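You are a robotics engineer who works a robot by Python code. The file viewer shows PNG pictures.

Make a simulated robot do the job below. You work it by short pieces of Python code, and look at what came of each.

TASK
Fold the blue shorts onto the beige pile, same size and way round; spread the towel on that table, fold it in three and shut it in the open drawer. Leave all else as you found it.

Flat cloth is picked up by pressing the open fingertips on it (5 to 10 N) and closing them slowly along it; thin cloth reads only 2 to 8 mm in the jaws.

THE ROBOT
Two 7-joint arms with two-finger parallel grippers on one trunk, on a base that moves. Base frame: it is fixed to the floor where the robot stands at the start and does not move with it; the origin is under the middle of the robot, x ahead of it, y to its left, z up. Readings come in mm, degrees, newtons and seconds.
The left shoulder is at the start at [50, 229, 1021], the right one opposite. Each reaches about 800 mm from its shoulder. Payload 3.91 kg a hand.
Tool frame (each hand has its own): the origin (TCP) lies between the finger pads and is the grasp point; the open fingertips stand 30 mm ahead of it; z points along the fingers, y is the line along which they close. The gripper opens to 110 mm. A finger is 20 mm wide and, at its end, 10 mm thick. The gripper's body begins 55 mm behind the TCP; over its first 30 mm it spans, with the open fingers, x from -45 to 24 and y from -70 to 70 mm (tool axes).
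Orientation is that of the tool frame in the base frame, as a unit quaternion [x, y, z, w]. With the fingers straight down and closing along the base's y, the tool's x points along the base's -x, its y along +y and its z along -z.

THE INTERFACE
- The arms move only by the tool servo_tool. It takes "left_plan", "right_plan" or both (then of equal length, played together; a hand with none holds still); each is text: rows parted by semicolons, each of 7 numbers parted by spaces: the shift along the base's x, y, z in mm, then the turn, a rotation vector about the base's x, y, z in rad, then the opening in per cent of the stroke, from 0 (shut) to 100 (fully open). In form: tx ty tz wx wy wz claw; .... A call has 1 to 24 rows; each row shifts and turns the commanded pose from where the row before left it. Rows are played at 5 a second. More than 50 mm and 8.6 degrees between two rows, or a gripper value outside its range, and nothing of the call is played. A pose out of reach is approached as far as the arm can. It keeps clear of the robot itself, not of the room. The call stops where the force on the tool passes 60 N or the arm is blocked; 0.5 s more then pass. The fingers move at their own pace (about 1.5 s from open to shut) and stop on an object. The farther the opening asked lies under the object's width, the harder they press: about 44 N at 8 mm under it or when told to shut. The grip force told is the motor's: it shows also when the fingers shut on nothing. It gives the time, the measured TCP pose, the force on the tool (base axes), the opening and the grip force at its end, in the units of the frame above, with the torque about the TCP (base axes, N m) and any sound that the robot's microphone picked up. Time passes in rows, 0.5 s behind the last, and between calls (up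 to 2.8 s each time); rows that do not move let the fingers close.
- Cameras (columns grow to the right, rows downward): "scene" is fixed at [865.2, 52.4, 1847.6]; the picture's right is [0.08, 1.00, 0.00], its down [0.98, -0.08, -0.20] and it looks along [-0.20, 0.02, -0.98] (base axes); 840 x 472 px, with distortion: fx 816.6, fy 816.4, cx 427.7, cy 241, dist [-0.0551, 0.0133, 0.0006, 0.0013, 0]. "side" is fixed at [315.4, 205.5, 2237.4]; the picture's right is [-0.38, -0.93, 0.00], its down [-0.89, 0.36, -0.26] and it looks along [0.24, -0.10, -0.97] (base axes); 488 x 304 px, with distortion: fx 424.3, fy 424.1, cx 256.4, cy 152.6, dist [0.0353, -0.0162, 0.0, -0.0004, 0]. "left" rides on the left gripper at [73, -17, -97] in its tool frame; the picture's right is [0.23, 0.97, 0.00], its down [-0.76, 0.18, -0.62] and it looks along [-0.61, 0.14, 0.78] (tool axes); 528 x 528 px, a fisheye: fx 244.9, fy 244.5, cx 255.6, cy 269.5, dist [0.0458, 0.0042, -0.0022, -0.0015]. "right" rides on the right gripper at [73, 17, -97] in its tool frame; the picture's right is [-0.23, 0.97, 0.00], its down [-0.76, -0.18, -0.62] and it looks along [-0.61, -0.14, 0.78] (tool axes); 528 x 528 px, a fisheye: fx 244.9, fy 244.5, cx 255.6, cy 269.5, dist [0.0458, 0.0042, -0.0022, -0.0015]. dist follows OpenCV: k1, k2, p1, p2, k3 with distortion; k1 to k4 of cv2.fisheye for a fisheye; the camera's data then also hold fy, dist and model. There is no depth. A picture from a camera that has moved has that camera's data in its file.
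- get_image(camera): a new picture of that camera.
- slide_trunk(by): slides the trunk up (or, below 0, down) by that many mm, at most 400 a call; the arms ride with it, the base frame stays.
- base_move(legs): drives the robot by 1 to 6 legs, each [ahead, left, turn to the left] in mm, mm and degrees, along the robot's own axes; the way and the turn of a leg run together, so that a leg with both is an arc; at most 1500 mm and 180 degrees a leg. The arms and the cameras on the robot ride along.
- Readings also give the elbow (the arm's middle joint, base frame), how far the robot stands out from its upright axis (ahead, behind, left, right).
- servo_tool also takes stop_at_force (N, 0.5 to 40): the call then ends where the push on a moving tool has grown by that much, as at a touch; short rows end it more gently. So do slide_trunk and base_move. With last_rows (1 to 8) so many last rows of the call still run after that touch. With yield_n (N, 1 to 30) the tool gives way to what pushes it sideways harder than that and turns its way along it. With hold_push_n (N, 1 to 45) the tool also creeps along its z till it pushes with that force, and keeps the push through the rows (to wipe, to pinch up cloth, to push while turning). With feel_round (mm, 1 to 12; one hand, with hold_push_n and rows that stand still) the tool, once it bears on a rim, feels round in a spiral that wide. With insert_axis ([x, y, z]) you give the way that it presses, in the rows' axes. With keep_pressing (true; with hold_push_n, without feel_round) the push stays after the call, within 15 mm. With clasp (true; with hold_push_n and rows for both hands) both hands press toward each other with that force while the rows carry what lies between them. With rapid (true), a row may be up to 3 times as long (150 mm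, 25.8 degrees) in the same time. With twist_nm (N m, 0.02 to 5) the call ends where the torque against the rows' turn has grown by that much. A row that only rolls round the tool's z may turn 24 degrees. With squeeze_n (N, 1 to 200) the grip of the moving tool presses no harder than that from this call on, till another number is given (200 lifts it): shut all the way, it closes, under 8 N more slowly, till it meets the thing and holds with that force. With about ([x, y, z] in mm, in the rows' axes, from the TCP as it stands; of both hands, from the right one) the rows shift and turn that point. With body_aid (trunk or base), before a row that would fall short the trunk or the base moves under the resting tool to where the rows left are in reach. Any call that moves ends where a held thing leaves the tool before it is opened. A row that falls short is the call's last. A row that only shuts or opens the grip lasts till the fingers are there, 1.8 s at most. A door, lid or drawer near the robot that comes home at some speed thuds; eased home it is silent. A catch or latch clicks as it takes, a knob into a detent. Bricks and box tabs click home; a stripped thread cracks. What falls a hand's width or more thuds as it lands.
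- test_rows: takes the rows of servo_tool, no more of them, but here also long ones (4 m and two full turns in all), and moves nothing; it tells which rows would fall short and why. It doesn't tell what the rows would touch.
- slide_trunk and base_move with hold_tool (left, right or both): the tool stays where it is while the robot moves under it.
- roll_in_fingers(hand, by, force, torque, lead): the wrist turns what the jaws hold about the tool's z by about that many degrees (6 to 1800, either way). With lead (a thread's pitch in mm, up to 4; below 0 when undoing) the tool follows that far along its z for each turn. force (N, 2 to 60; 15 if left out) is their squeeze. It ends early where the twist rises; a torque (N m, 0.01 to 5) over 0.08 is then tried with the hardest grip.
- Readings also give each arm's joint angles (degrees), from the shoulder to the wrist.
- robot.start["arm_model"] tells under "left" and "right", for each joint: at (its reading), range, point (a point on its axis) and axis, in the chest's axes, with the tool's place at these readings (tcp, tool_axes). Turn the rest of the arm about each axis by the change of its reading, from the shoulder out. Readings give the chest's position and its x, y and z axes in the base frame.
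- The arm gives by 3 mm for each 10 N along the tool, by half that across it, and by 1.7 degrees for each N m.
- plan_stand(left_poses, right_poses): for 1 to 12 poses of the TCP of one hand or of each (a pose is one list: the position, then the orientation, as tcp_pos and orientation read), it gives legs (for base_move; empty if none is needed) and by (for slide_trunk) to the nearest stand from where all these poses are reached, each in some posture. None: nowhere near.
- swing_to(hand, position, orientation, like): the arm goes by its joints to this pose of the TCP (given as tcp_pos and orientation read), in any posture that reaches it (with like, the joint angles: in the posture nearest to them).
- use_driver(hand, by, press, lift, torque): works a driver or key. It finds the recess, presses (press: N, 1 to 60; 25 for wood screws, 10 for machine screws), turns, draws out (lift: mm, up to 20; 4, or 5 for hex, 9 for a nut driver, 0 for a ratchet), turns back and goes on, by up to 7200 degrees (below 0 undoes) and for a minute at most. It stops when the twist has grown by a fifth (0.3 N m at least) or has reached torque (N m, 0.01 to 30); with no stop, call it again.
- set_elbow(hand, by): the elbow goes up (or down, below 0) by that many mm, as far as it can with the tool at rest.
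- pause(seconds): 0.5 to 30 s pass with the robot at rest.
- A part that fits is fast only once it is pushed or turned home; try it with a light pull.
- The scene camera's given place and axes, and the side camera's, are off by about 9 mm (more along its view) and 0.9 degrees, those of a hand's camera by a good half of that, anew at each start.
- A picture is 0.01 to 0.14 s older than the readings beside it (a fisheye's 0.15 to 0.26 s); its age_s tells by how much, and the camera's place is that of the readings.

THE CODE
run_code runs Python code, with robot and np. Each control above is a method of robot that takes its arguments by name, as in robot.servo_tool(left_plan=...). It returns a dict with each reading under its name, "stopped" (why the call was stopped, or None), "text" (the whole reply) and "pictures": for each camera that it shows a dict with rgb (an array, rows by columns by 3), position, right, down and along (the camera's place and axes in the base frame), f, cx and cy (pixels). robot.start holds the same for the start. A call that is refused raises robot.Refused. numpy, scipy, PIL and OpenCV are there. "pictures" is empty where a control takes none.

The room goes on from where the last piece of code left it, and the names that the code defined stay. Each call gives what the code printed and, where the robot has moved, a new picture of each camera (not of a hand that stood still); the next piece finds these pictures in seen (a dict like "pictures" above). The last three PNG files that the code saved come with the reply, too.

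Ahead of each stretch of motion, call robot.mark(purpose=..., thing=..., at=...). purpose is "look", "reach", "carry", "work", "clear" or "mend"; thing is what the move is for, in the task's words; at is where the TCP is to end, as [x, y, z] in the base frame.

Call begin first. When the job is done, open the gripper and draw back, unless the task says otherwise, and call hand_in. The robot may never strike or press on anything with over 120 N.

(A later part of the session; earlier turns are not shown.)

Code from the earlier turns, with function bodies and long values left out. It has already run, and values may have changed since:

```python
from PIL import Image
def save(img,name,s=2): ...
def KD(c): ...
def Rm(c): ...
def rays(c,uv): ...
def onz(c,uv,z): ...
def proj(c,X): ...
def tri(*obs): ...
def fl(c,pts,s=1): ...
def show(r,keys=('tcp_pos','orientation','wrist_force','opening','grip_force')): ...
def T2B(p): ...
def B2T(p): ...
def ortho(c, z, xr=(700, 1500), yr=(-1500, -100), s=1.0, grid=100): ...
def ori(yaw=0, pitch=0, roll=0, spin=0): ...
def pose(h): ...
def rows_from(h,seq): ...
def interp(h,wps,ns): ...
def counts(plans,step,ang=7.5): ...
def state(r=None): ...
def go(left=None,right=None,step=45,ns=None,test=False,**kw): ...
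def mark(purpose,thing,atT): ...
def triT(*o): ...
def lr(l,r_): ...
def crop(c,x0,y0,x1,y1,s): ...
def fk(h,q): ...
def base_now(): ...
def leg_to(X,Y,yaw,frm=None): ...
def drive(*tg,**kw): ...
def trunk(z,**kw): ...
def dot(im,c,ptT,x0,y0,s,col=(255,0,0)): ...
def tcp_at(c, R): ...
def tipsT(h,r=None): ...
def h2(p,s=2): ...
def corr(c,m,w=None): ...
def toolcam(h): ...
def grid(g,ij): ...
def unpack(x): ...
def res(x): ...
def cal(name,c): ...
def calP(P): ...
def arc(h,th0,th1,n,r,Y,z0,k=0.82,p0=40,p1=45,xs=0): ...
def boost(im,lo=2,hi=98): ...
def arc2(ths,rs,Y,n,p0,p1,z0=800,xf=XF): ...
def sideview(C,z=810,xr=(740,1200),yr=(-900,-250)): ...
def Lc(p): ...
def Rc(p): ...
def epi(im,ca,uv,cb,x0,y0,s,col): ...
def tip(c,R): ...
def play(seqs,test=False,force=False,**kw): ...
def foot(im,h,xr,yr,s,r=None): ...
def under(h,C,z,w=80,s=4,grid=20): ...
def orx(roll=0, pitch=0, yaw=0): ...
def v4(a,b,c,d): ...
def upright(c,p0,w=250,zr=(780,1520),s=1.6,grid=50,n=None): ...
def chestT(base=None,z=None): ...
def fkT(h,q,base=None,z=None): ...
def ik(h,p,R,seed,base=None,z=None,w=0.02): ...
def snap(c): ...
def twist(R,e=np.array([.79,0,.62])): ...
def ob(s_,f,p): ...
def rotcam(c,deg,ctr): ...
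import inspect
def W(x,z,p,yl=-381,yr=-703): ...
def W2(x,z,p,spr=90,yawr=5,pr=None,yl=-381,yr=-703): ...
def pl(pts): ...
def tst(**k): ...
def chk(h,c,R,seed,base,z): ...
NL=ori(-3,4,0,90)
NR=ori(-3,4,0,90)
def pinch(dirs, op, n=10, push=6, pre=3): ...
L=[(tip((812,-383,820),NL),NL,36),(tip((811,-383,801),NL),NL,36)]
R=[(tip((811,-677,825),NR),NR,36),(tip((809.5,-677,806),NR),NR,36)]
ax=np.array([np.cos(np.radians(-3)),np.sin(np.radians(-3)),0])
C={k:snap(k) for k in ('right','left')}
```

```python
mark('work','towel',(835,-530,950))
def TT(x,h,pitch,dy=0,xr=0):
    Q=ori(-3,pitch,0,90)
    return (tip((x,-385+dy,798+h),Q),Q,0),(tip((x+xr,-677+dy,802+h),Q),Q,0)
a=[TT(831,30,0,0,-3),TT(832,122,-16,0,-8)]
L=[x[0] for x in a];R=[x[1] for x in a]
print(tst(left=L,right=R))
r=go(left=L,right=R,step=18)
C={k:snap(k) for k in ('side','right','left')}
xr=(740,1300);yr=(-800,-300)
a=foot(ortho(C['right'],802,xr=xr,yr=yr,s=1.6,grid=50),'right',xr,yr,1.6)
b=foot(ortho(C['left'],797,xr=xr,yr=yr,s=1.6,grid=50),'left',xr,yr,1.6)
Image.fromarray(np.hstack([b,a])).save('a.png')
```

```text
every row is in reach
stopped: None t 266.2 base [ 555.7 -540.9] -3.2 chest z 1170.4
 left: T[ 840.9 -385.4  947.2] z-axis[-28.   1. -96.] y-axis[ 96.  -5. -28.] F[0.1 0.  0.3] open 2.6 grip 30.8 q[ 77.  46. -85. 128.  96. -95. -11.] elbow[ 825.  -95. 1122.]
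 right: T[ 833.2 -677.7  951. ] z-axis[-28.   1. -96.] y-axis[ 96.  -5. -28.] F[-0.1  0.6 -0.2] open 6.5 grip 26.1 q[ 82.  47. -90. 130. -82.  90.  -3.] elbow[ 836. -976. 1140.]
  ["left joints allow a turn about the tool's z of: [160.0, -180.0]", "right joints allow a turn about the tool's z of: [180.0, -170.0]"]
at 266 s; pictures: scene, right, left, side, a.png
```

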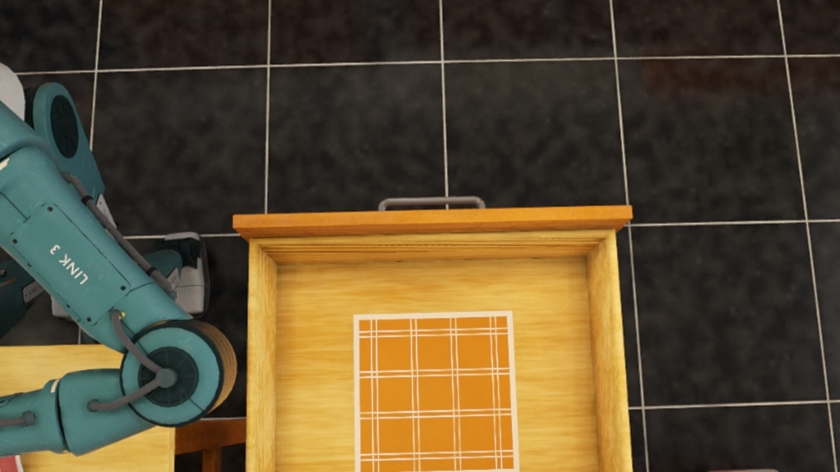

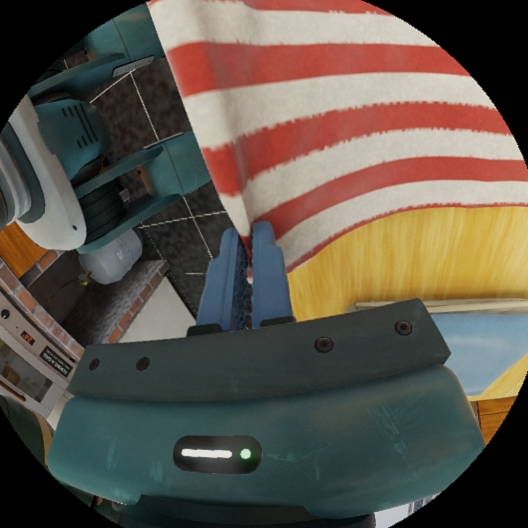

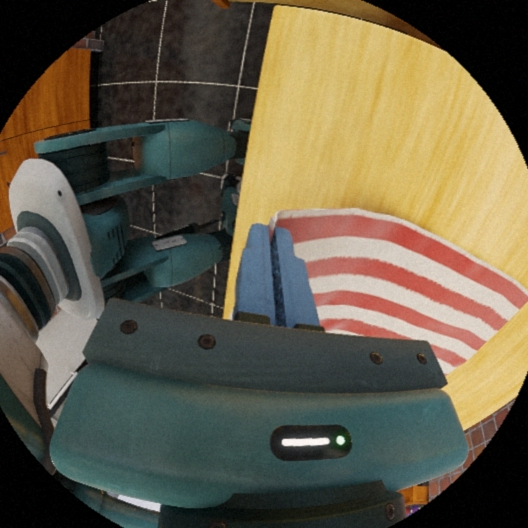

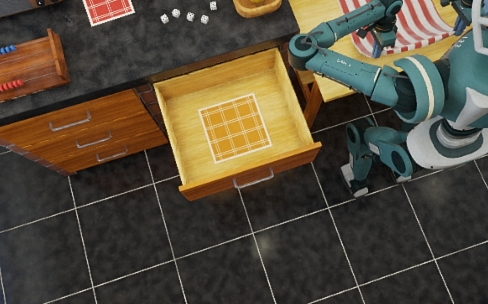

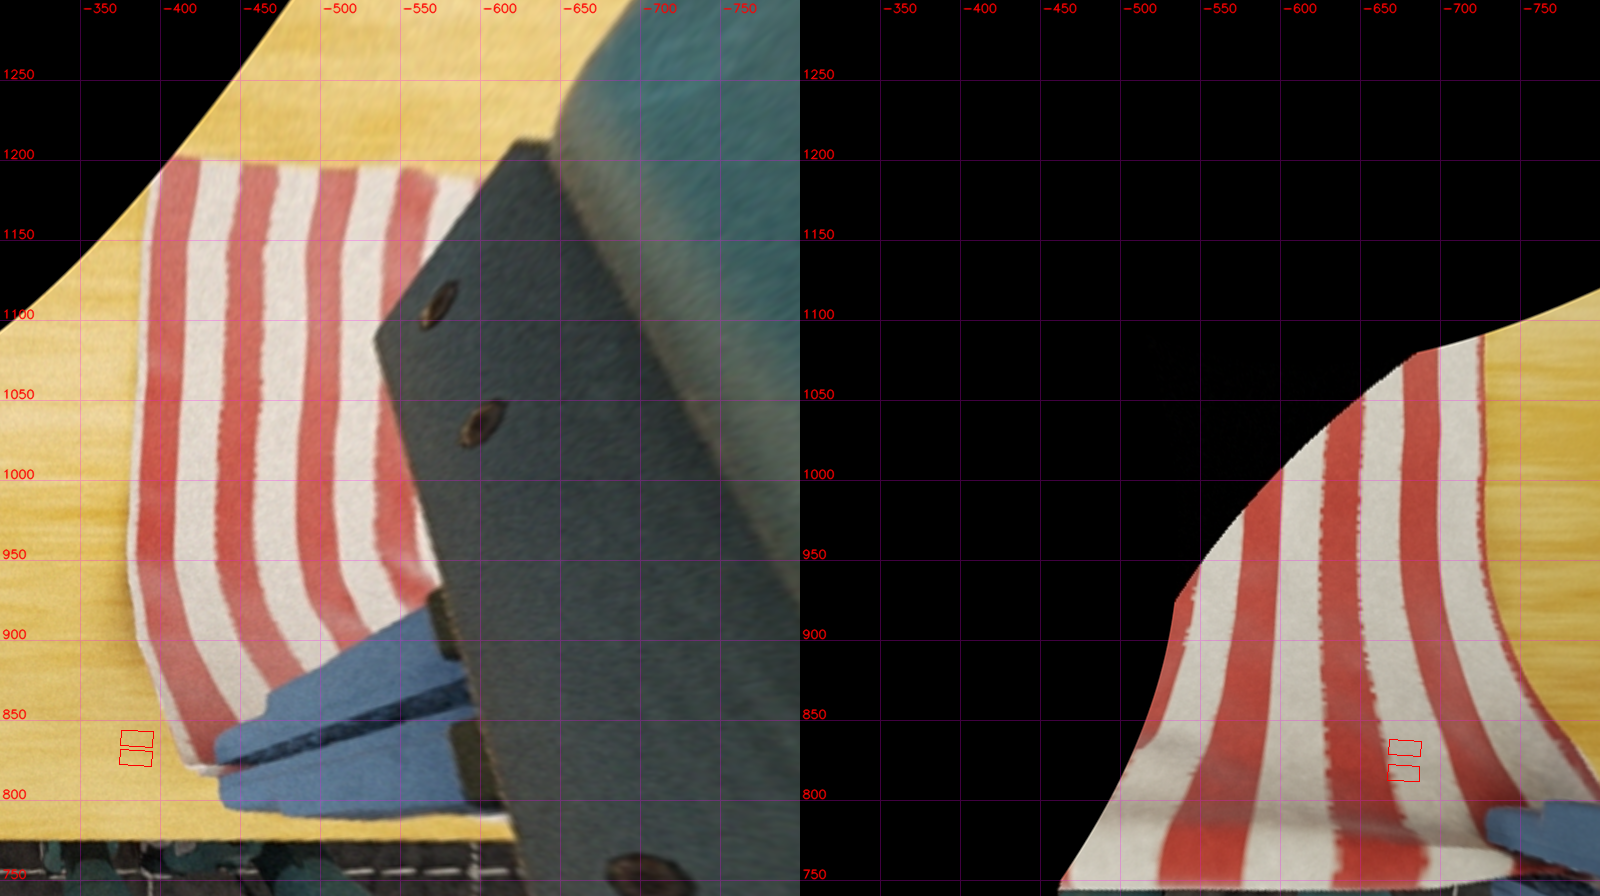

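```python
mark('work','towel',(960,-540,880))
a=[TT(834,153,-18,0,-9),TT(880,126,-20,-4,-12),TT(950,56,-25,-9,-16)]
L=[x[0] for x in a];R=[x[1] for x in a]
print(tst(left=L,right=R))
r=go(left=L,right=R,step=16)
C={k:snap(k) for k in ('side','right','left')}
xr=(740,1300);yr=(-800,-300)
a=foot(ortho(C['right'],802,xr=xr,yr=yr,s=1.6,grid=50),'right',xr,yr,1.6)
b=foot(ortho(C['left'],797,xr=xr,yr=yr,s=1.6,grid=50),'left',xr,yr,1.6)
Image.fromarray(np.hstack([b,a])).save('a.png')
```

```text
every row is in reach
stopped: None t 269.5 base [ 555.7 -540.9] -3.2 chest z 1169.9
 left: T[ 962.8 -394.1  881.5] z-axis[-42.   3. -91.] y-axis[ 91.  -5. -42.] F[-0.1  0.4  0.4] open 2.6 grip 31.3 q[ 74.  32. -88.  90.  96. -98. -35.] elbow[ 867. -158. 1094.]
 right: T[ 947.  -686.   884.4] z-axis[-42.   2. -91.] y-axis[ 90.  -5. -42.] F[-0.1  0.7 -0.1] open 6.5 grip 27.2 q[ 77.  37. -92.  96. -80.  92. -28.] elbow[ 863. -935. 1109.]
  ["left joints allow a turn about the tool's z of: [130.0, -210.0]", "right joints allow a turn about the tool's z of: [200.0, -140.0]"]
at 270 s; pictures: scene, right, left, side, a.png
```

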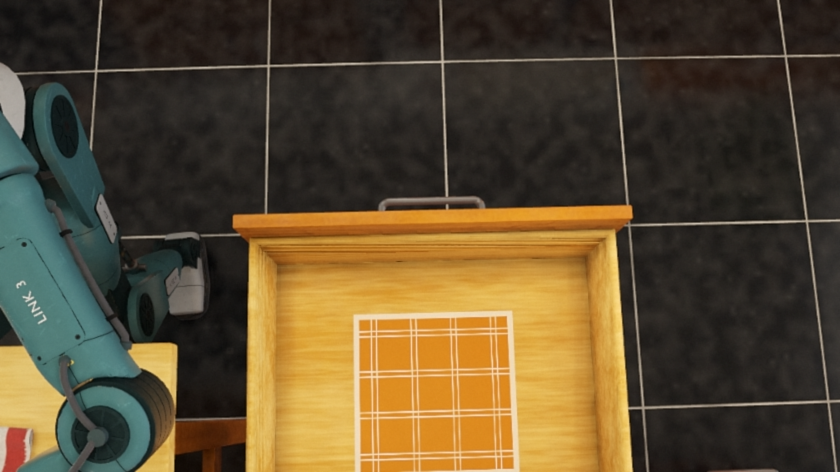

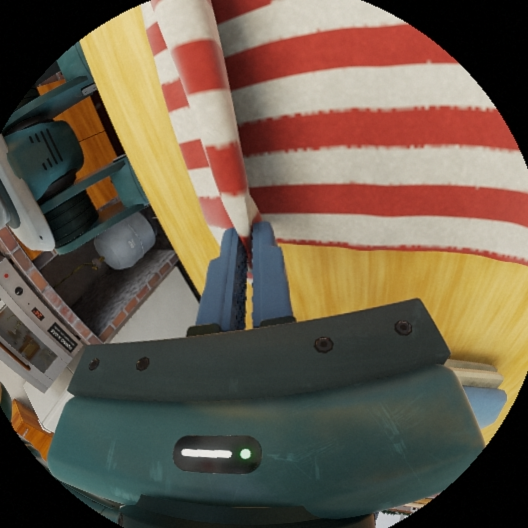

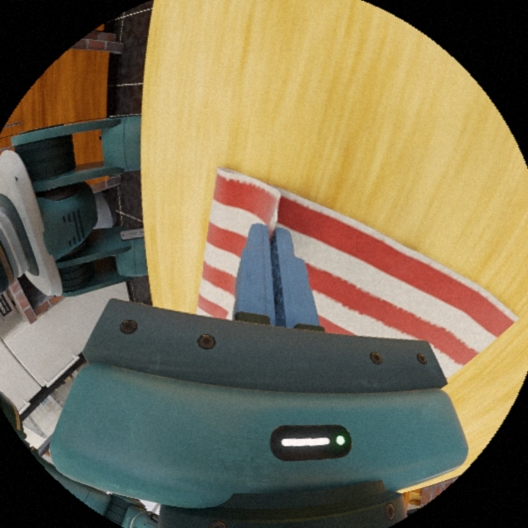

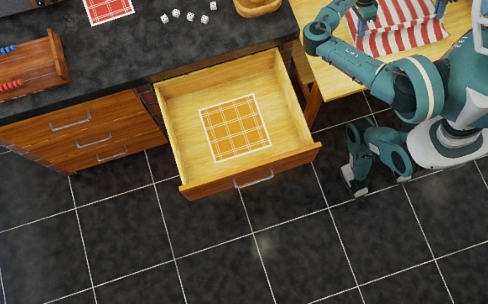

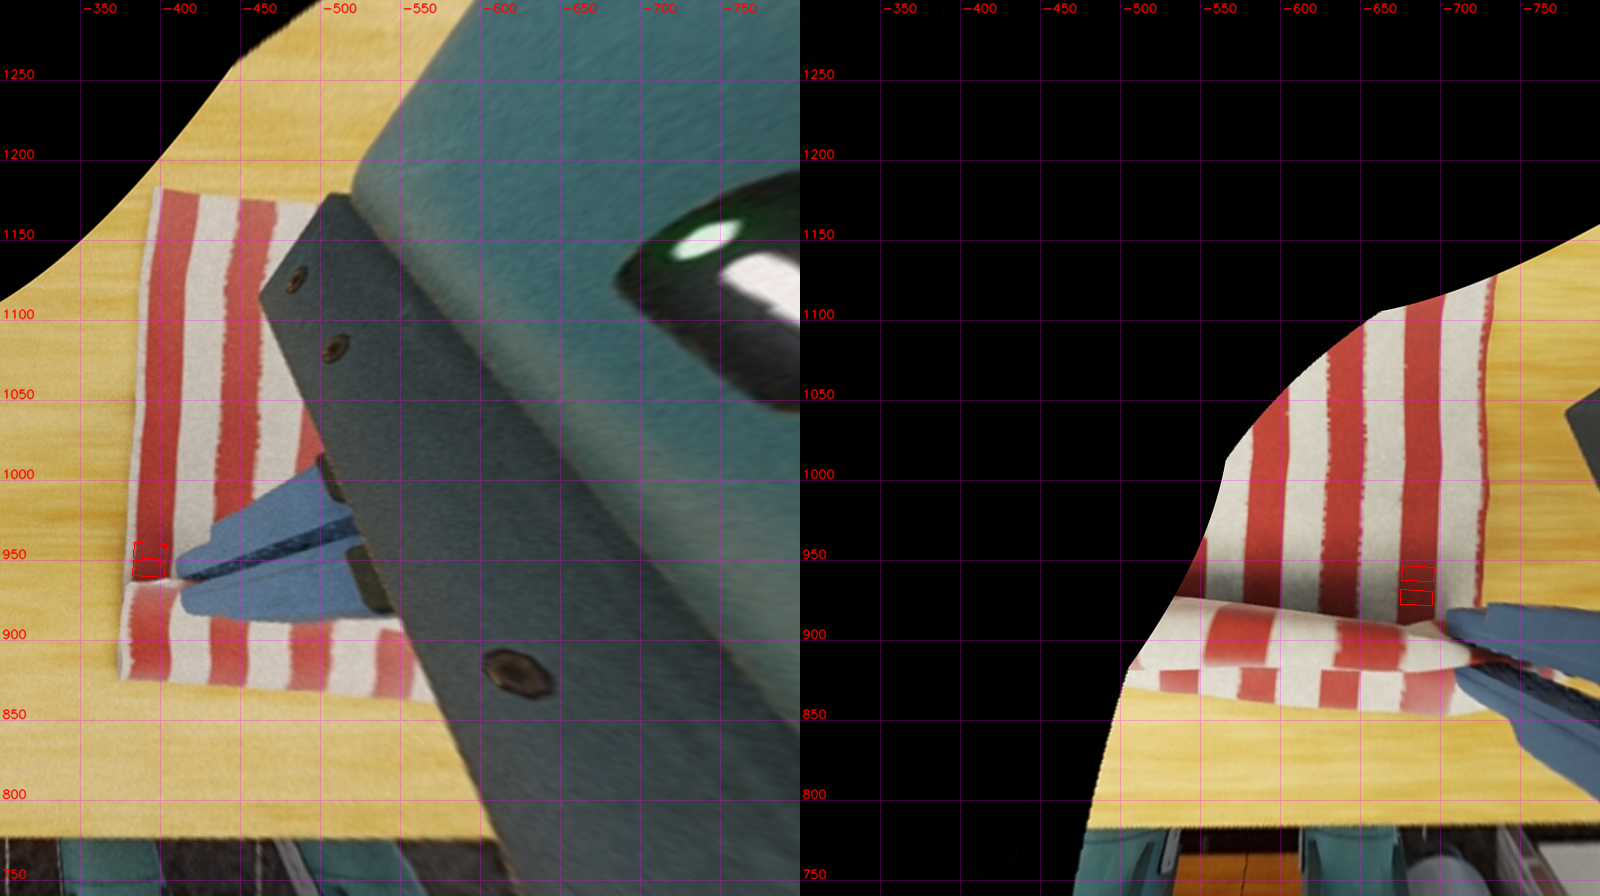

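```python
def T2(xl,xr,h,pitch,op,yl=-396,yr=-687):
    Q=ori(-3,pitch,0,90)
    return (tip((xl,yl,798+h),Q),Q,op),(tip((xr,yr,802+h),Q),Q,op)
def both(a,**k):
    L=[x[0] for x in a];R=[x[1] for x in a];return go(left=L,right=R,**k)
mark('work','towel',(1005,-540,840))
r=both([T2(1003,969,15,-26,0),T2(1009,974,12,-26,0)],ns=[4,1])
C={k:snap(k) for k in ('side','right','left')}
xr=(800,1250);yr=(-800,-300)
a=foot(ortho(C['right'],803,xr=xr,yr=yr,s=1.6,grid=50),'right',xr,yr,1.6)
b=foot(ortho(C['left'],799,xr=xr,yr=yr,s=1.6,grid=50),'left',xr,yr,1.6)
Image.fromarray(np.hstack([b,a])).save('a.png')
```

```text
stopped: None t 271.3 base [ 555.7 -540.9] -3.2 chest z 1169.4
 left: T[1021.5 -396.7  836.7] z-axis[-44.   3. -90.] y-axis[ 90.  -5. -44.] F[-0.1  0.3  0.4] open 2.6 grip 30.9 q[ 72.  22. -91.  66.  95. -96. -49.] elbow[ 885. -209. 1080.]
 right: T[ 987.  -687.4  841.8] z-axis[-44.   2. -90.] y-axis[ 90.  -5. -44.] F[-0.1 -0.1  0.1] open 6.5 grip 27.1 q[ 73.  31. -93.  80. -81.  92. -38.] elbow[ 875. -907. 1090.]
  ["left joints allow a turn about the tool's z of: [120.0, -220.0]", "right joints allow a turn about the tool's z of: [210.0, -130.0]"]
at 271 s; pictures: scene, right, left, side, a.png
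```

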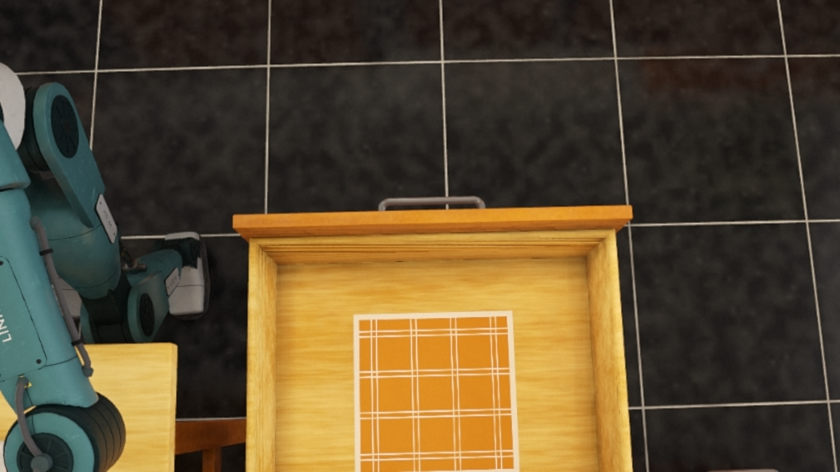

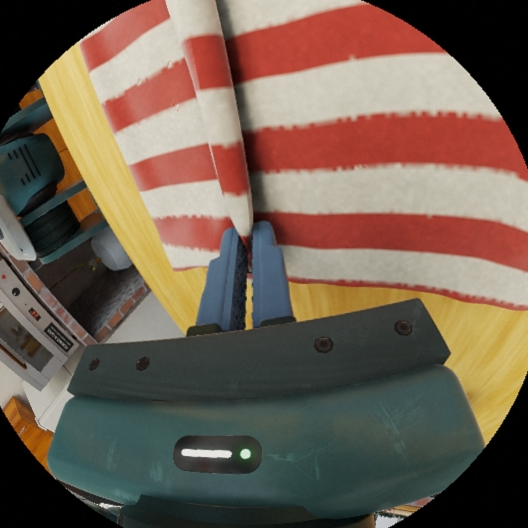

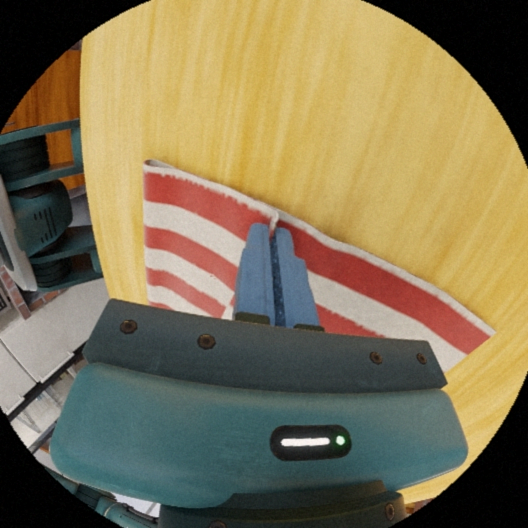

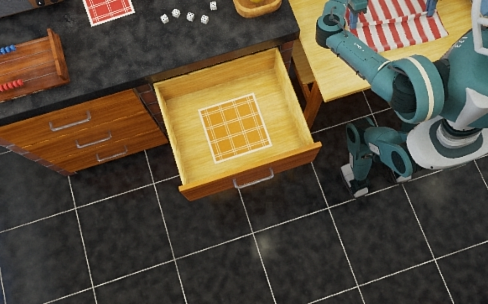

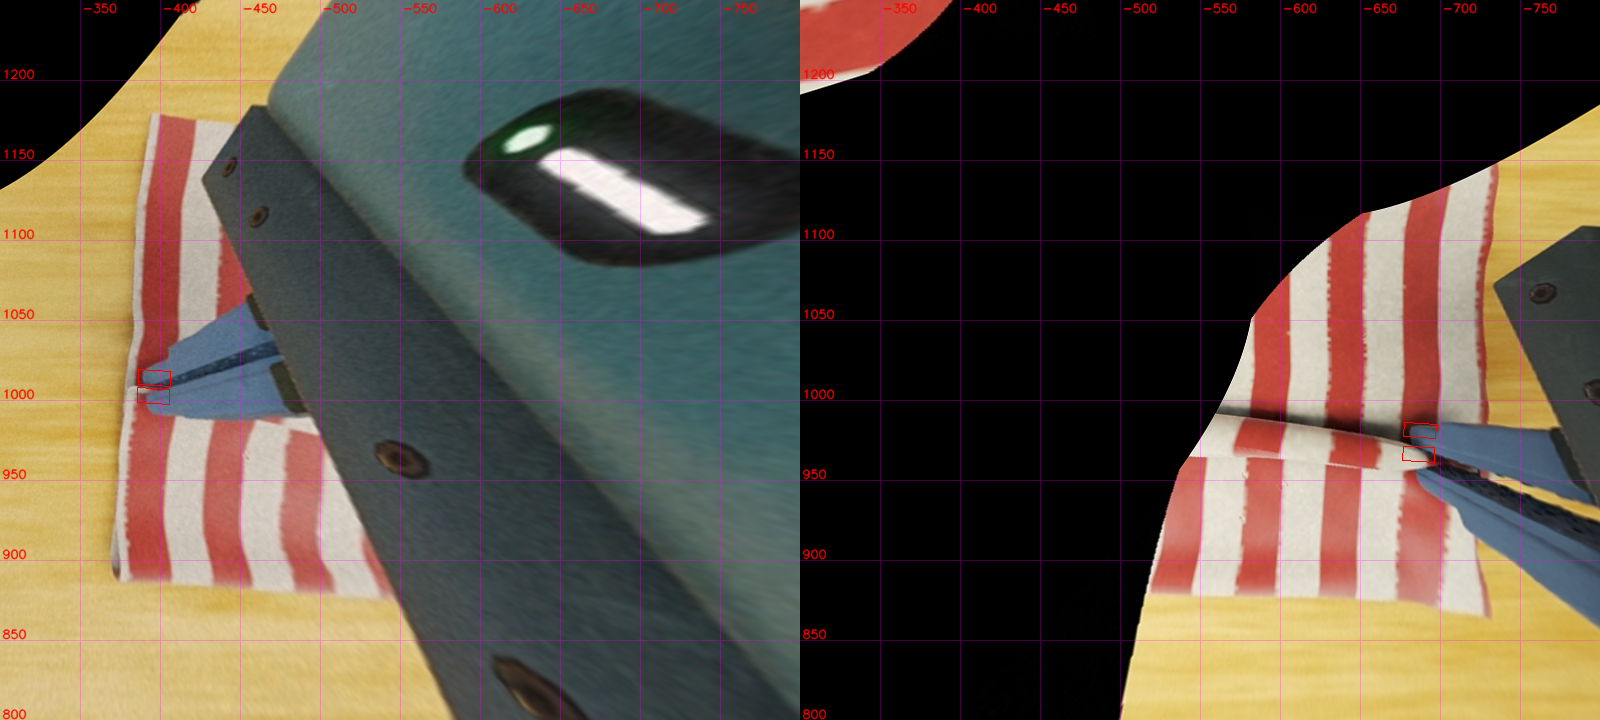

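```python
mark('clear','towel',(1070,-545,840))
r=both([T2(1010,975,14,-24,17),T2(1011,976,13,-22,17),T2(1030,995,9,-12,17,-397,-688),T2(1068,1035,7.5,-4,17,-399,-690)],ns=[2,1,2,3])
mark('reach','towel',(1150,-560,875))
r=both([T2(1095,1065,32,-4,26,-402,-700),T2(1150,1130,45,-4,36,-410,-716)],ns=[2,2])
C={k:snap(k) for k in ('side','right','left')}
xr=(800,1250);yr=(-800,-300)
a=foot(ortho(C['right'],803,xr=xr,yr=yr,s=1.6,grid=50),'right',xr,yr,1.6)
b=foot(ortho(C['left'],799,xr=xr,yr=yr,s=1.6,grid=50),'left',xr,yr,1.6)
Image.fromarray(np.hstack([b,a])).save('a.png')
Image.fromarray(np.hstack([under('left',C,798),under('right',C,802)])).save('b.png')
Image.fromarray(ortho(C['side'],799,xr=(800,1160),yr=(-800,-300),s=2,grid=50)).save('c.png')
```

```text
stopped: None t 274.0 base [ 555.7 -540.9] -3.2 chest z 1169.9
 left: T[1069.7 -399.5  835.3] z-axis[  -8.    0. -100.] y-axis[100.  -5.  -8.] F[0.2 0.6 0.4] open 18.5 grip 0.0 q[ 73.  26. -90.  75.  81. -82. -44.] elbow[ 880. -189. 1088.]
 right: T[1036.4 -690.1  838.5] z-axis[  -7.    1. -100.] y-axis[100.  -5.  -7.] F[-0.1 -0.4  0.2] open 18.7 grip 0.0 q[ 76.  34. -96.  87. -97.  78. -32.] elbow[ 871. -921. 1103.]
  ["left joints allow a turn about the tool's z of: [120.0, -220.0]", "right joints allow a turn about the tool's z of: [200.0, -140.0]"]
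stopped: None t 275.5 base [ 555.7 -540.9] -3.2 chest z 1169.9
 left: T[1152.8 -410.2  872.7] z-axis[  -7.    1. -100.] y-axis[100.  -5.  -7.] F[-0.2  0.6  0.3] open 39.0 grip 0.0 q[ 78.  11. -87.  44.  83. -86. -60.] elbow[ 906. -266. 1106.]
 right: T[1132.1 -716.9  877.3] z-axis[  -7.    0. -100.] y-axis[100.  -5.  -7.] F[-0.4 -0.3 -0.4] open 39.5 grip 0.1 q[ 80.  25. -92.  60. -92.  83. -51.] elbow[ 896. -877. 1120.]
  ["left joints allow a turn about the tool's z of: [110.0, -230.0]", "right joints allow a turn about the tool's z of: [220.0, -120.0]"]
at 276 s; pictures: scene, right, left, side, a.png, b.png, c.png
```

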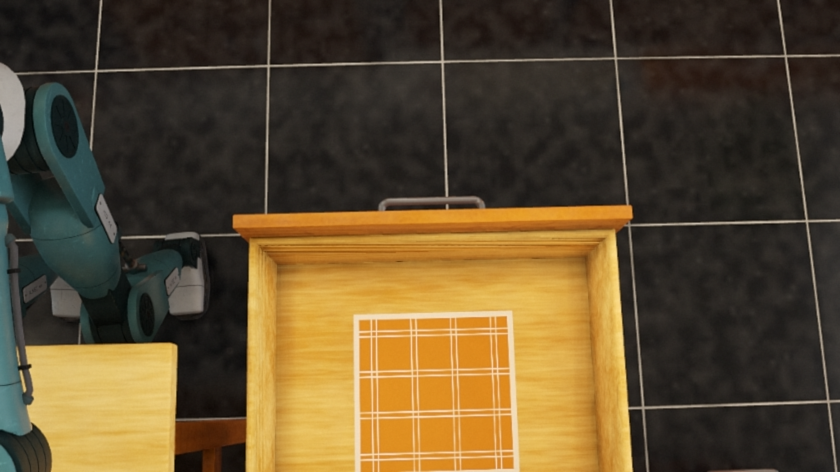

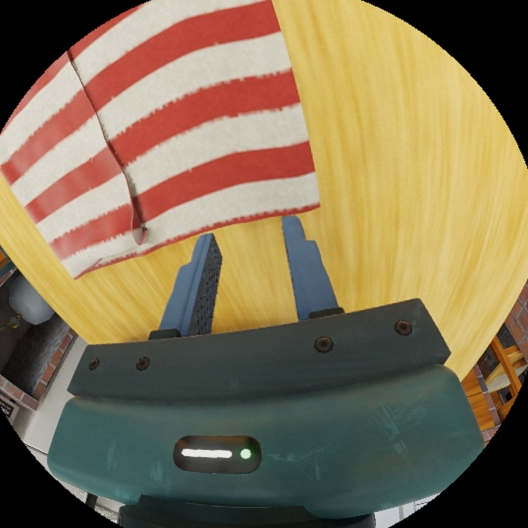

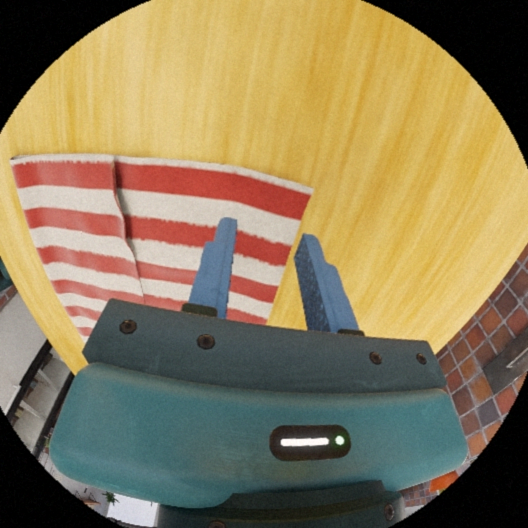

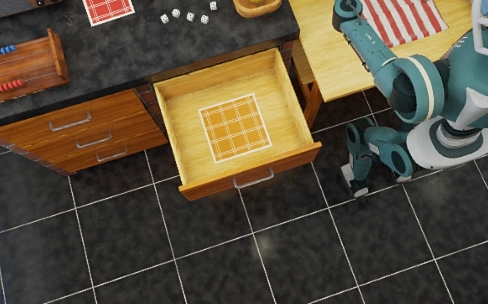

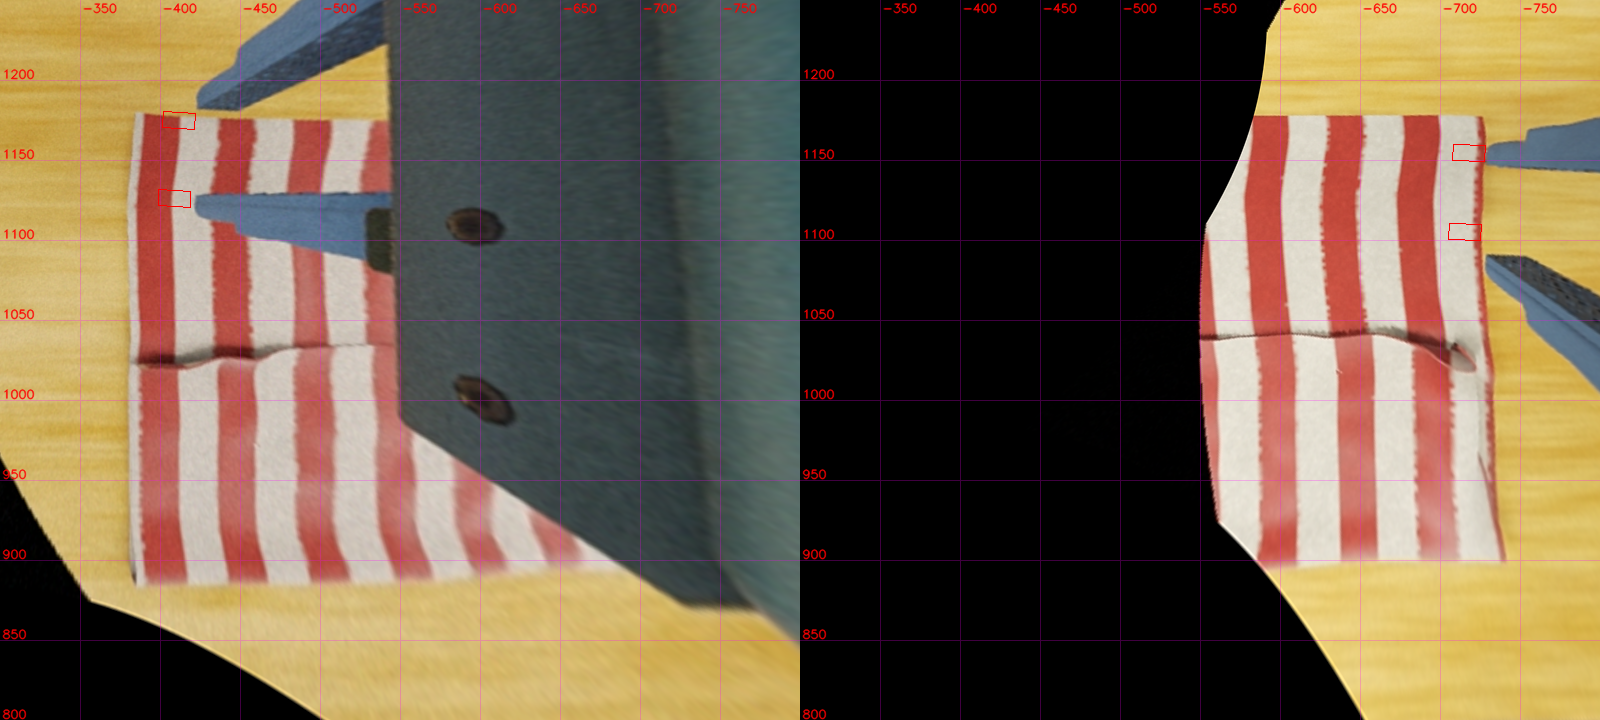

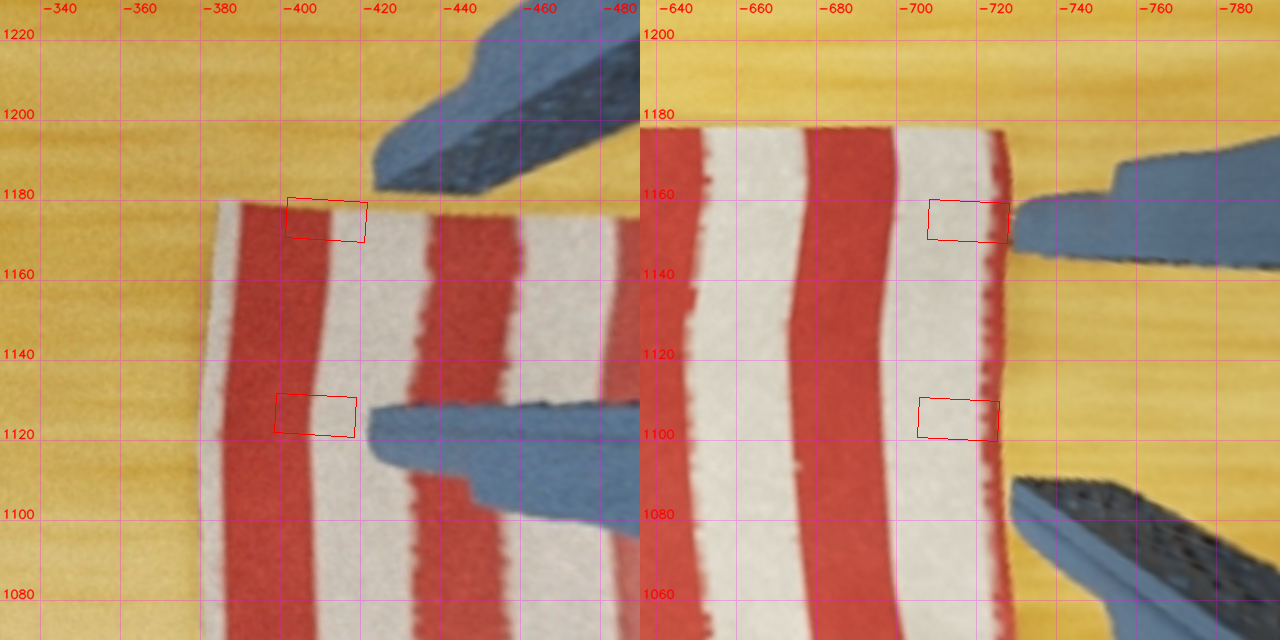

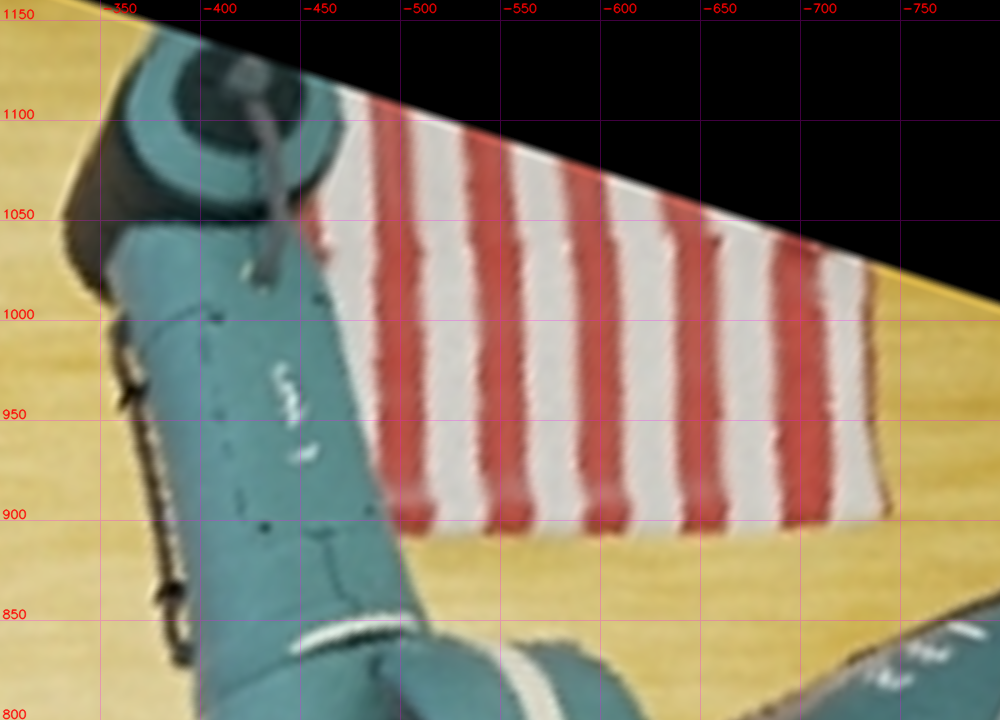

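```python
def T2(xl,xr,h,pitch,op,yl=-401,yr=-711,yaw=0):
    Q=ori(yaw,pitch,0,90)
    return (tip((xl,yl,798+h),Q),Q,op),(tip((xr,yr,802+h),Q),Q,op)
mark('reach','towel',(1165,-555,832))
r=both([T2(1164,1163,20,-4,36),T2(1165,1165,3,-4,36)],ns=[2,2])
C={k:snap(k) for k in ('right','left')}
Image.fromarray(np.hstack([under('left',C,798),under('right',C,802)])).save('b.png')
print(tipsT('left').round(1),tipsT('right').round(1))
```

```text
stopped: None t 277.4 base [ 555.7 -540.9] -3.2 chest z 1169.9
 left: T[1167.6 -400.4  831.3] z-axis[  -7.   -1. -100.] y-axis[100.  -0.  -7.] F[0.1 0.6 0.5] open 39.0 grip 0.0 q[ 74.   4. -86.  28.  82. -81. -67.] elbow[ 905. -302. 1088.]
 right: T[1168.3 -711.   834.9] z-axis[  -6.    0. -100.] y-axis[100.  -1.  -6.] F[-0.1 -0.4  0. ] open 39.5 grip 0.0 q[ 76.  13. -92.  37. -92.  80. -65.] elbow[ 907. -814. 1097.]
  ["left joints allow a turn about the tool's z of: [100.0, -240.0]", "right joints allow a turn about the tool's z of: [230.0, -100.0]"]
[[1146.1 -390.5  802.7]
 [1136.1 -390.5  803.4]
 [1146.  -410.5  802.8]
 [1185.  -390.6  799.9]
 [1195.  -390.6  799.2]
 [1184.9 -410.6  800.1]] [[1146.7 -700.8  806.2]
 [1136.7 -700.8  806.9]
 [1146.6 -720.8  806.2]
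 [1186.1 -701.   803.7]
 [1196.1 -701.1  803.1]
 [1186.  -721.   803.7]]
at 277 s; pictures: scene, right, left, side, b.png
```

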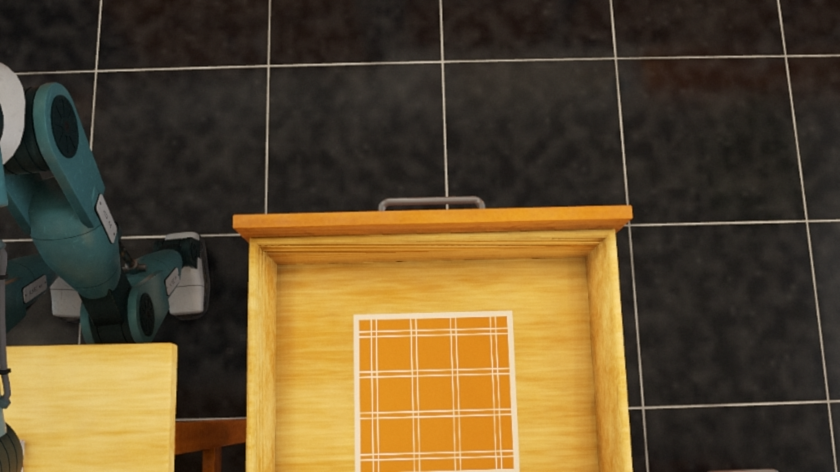

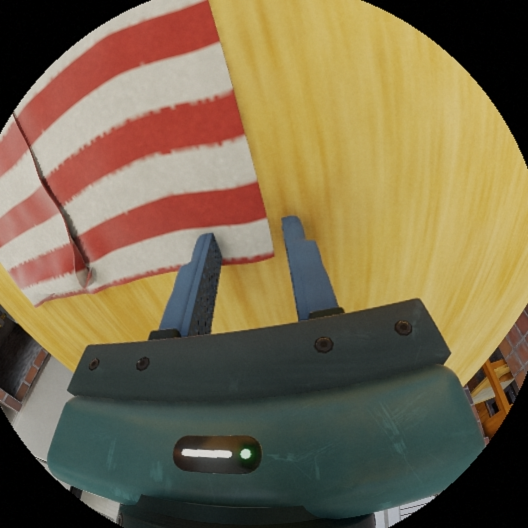

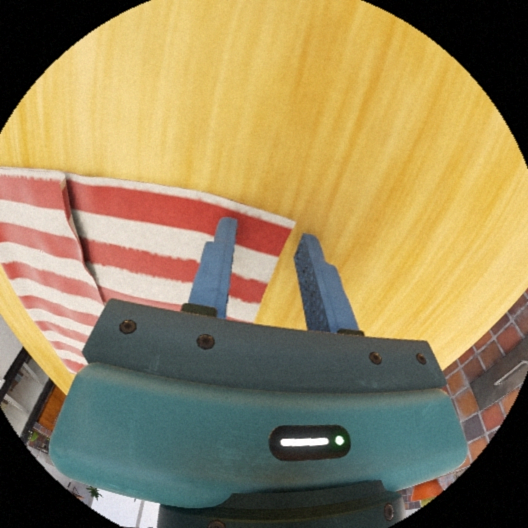

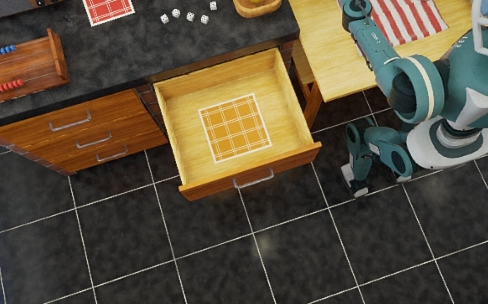

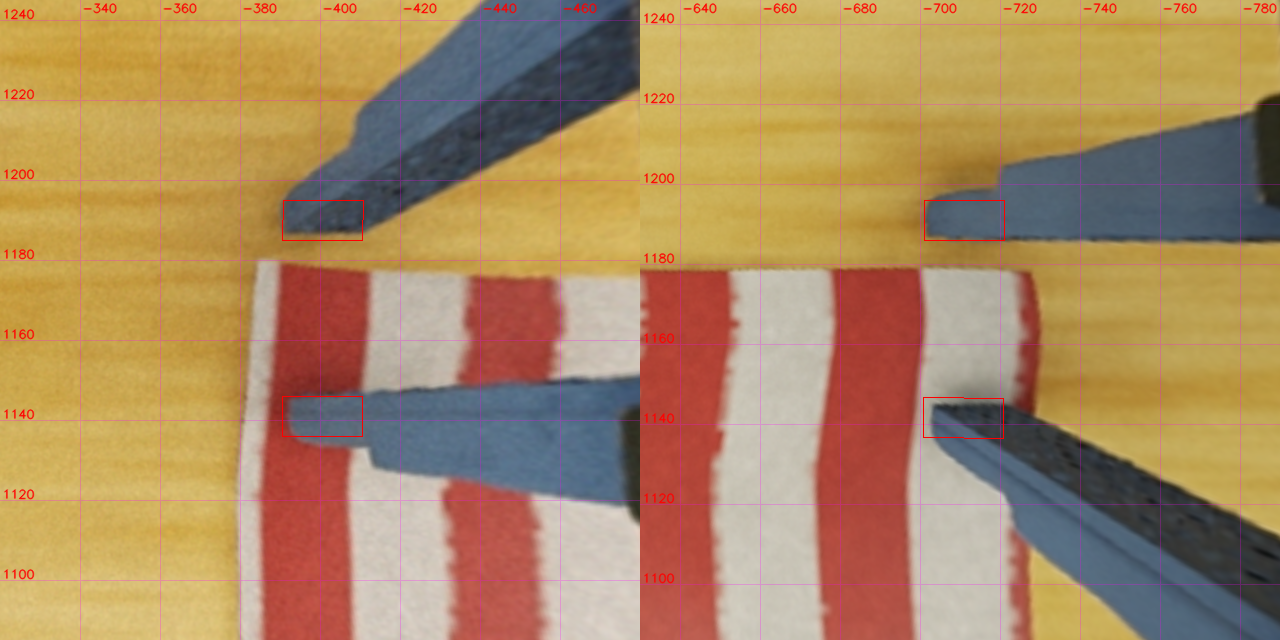

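```python
mark('work','towel',(1146,-555,830))
r=pinch({'left':(-1,0,0),'right':(-1,0,0)},36)
C={k:snap(k) for k in ('right','left')}
Image.fromarray(np.hstack([crop(C['left'],170,160,370,340,3.5),crop(C['right'],150,160,350,340,3.5)])).save('b.png')
xr=(800,1250);yr=(-800,-300)
a=foot(ortho(C['right'],803,xr=xr,yr=yr,s=1.6,grid=50),'right',xr,yr,1.6)
b=foot(ortho(C['left'],799,xr=xr,yr=yr,s=1.6,grid=50),'left',xr,yr,1.6)
Image.fromarray(np.hstack([b,a])).save('a.png')
```

```text
stopped: None t 281.1 base [ 555.7 -540.9] -3.2 chest z 1169.9
 left: T[1147.5 -401.4  826.5] z-axis[  -6.   -0. -100.] y-axis[100.  -0.  -6.] F[1.4 1.  5.1] open 2.3 grip 28.3 q[ 73.  11. -86.  42.  80. -81. -59.] elbow[ 900. -265. 1081.]
 right: T[1148.2 -711.   833.4] z-axis[  -6.    0. -100.] y-axis[100.  -0.  -6.] F[ 0.9 -0.   5. ] open 2.3 grip 29.6 q[ 76.  19. -93.  48. -93.  79. -59.] elbow[ 902. -843. 1097.]
  ["left joints allow a turn about the tool's z of: [110.0, -230.0]", "right joints allow a turn about the tool's z of: [230.0, -110.0]"]
at 281 s; pictures: scene, right, left, side, b.png, a.png
```

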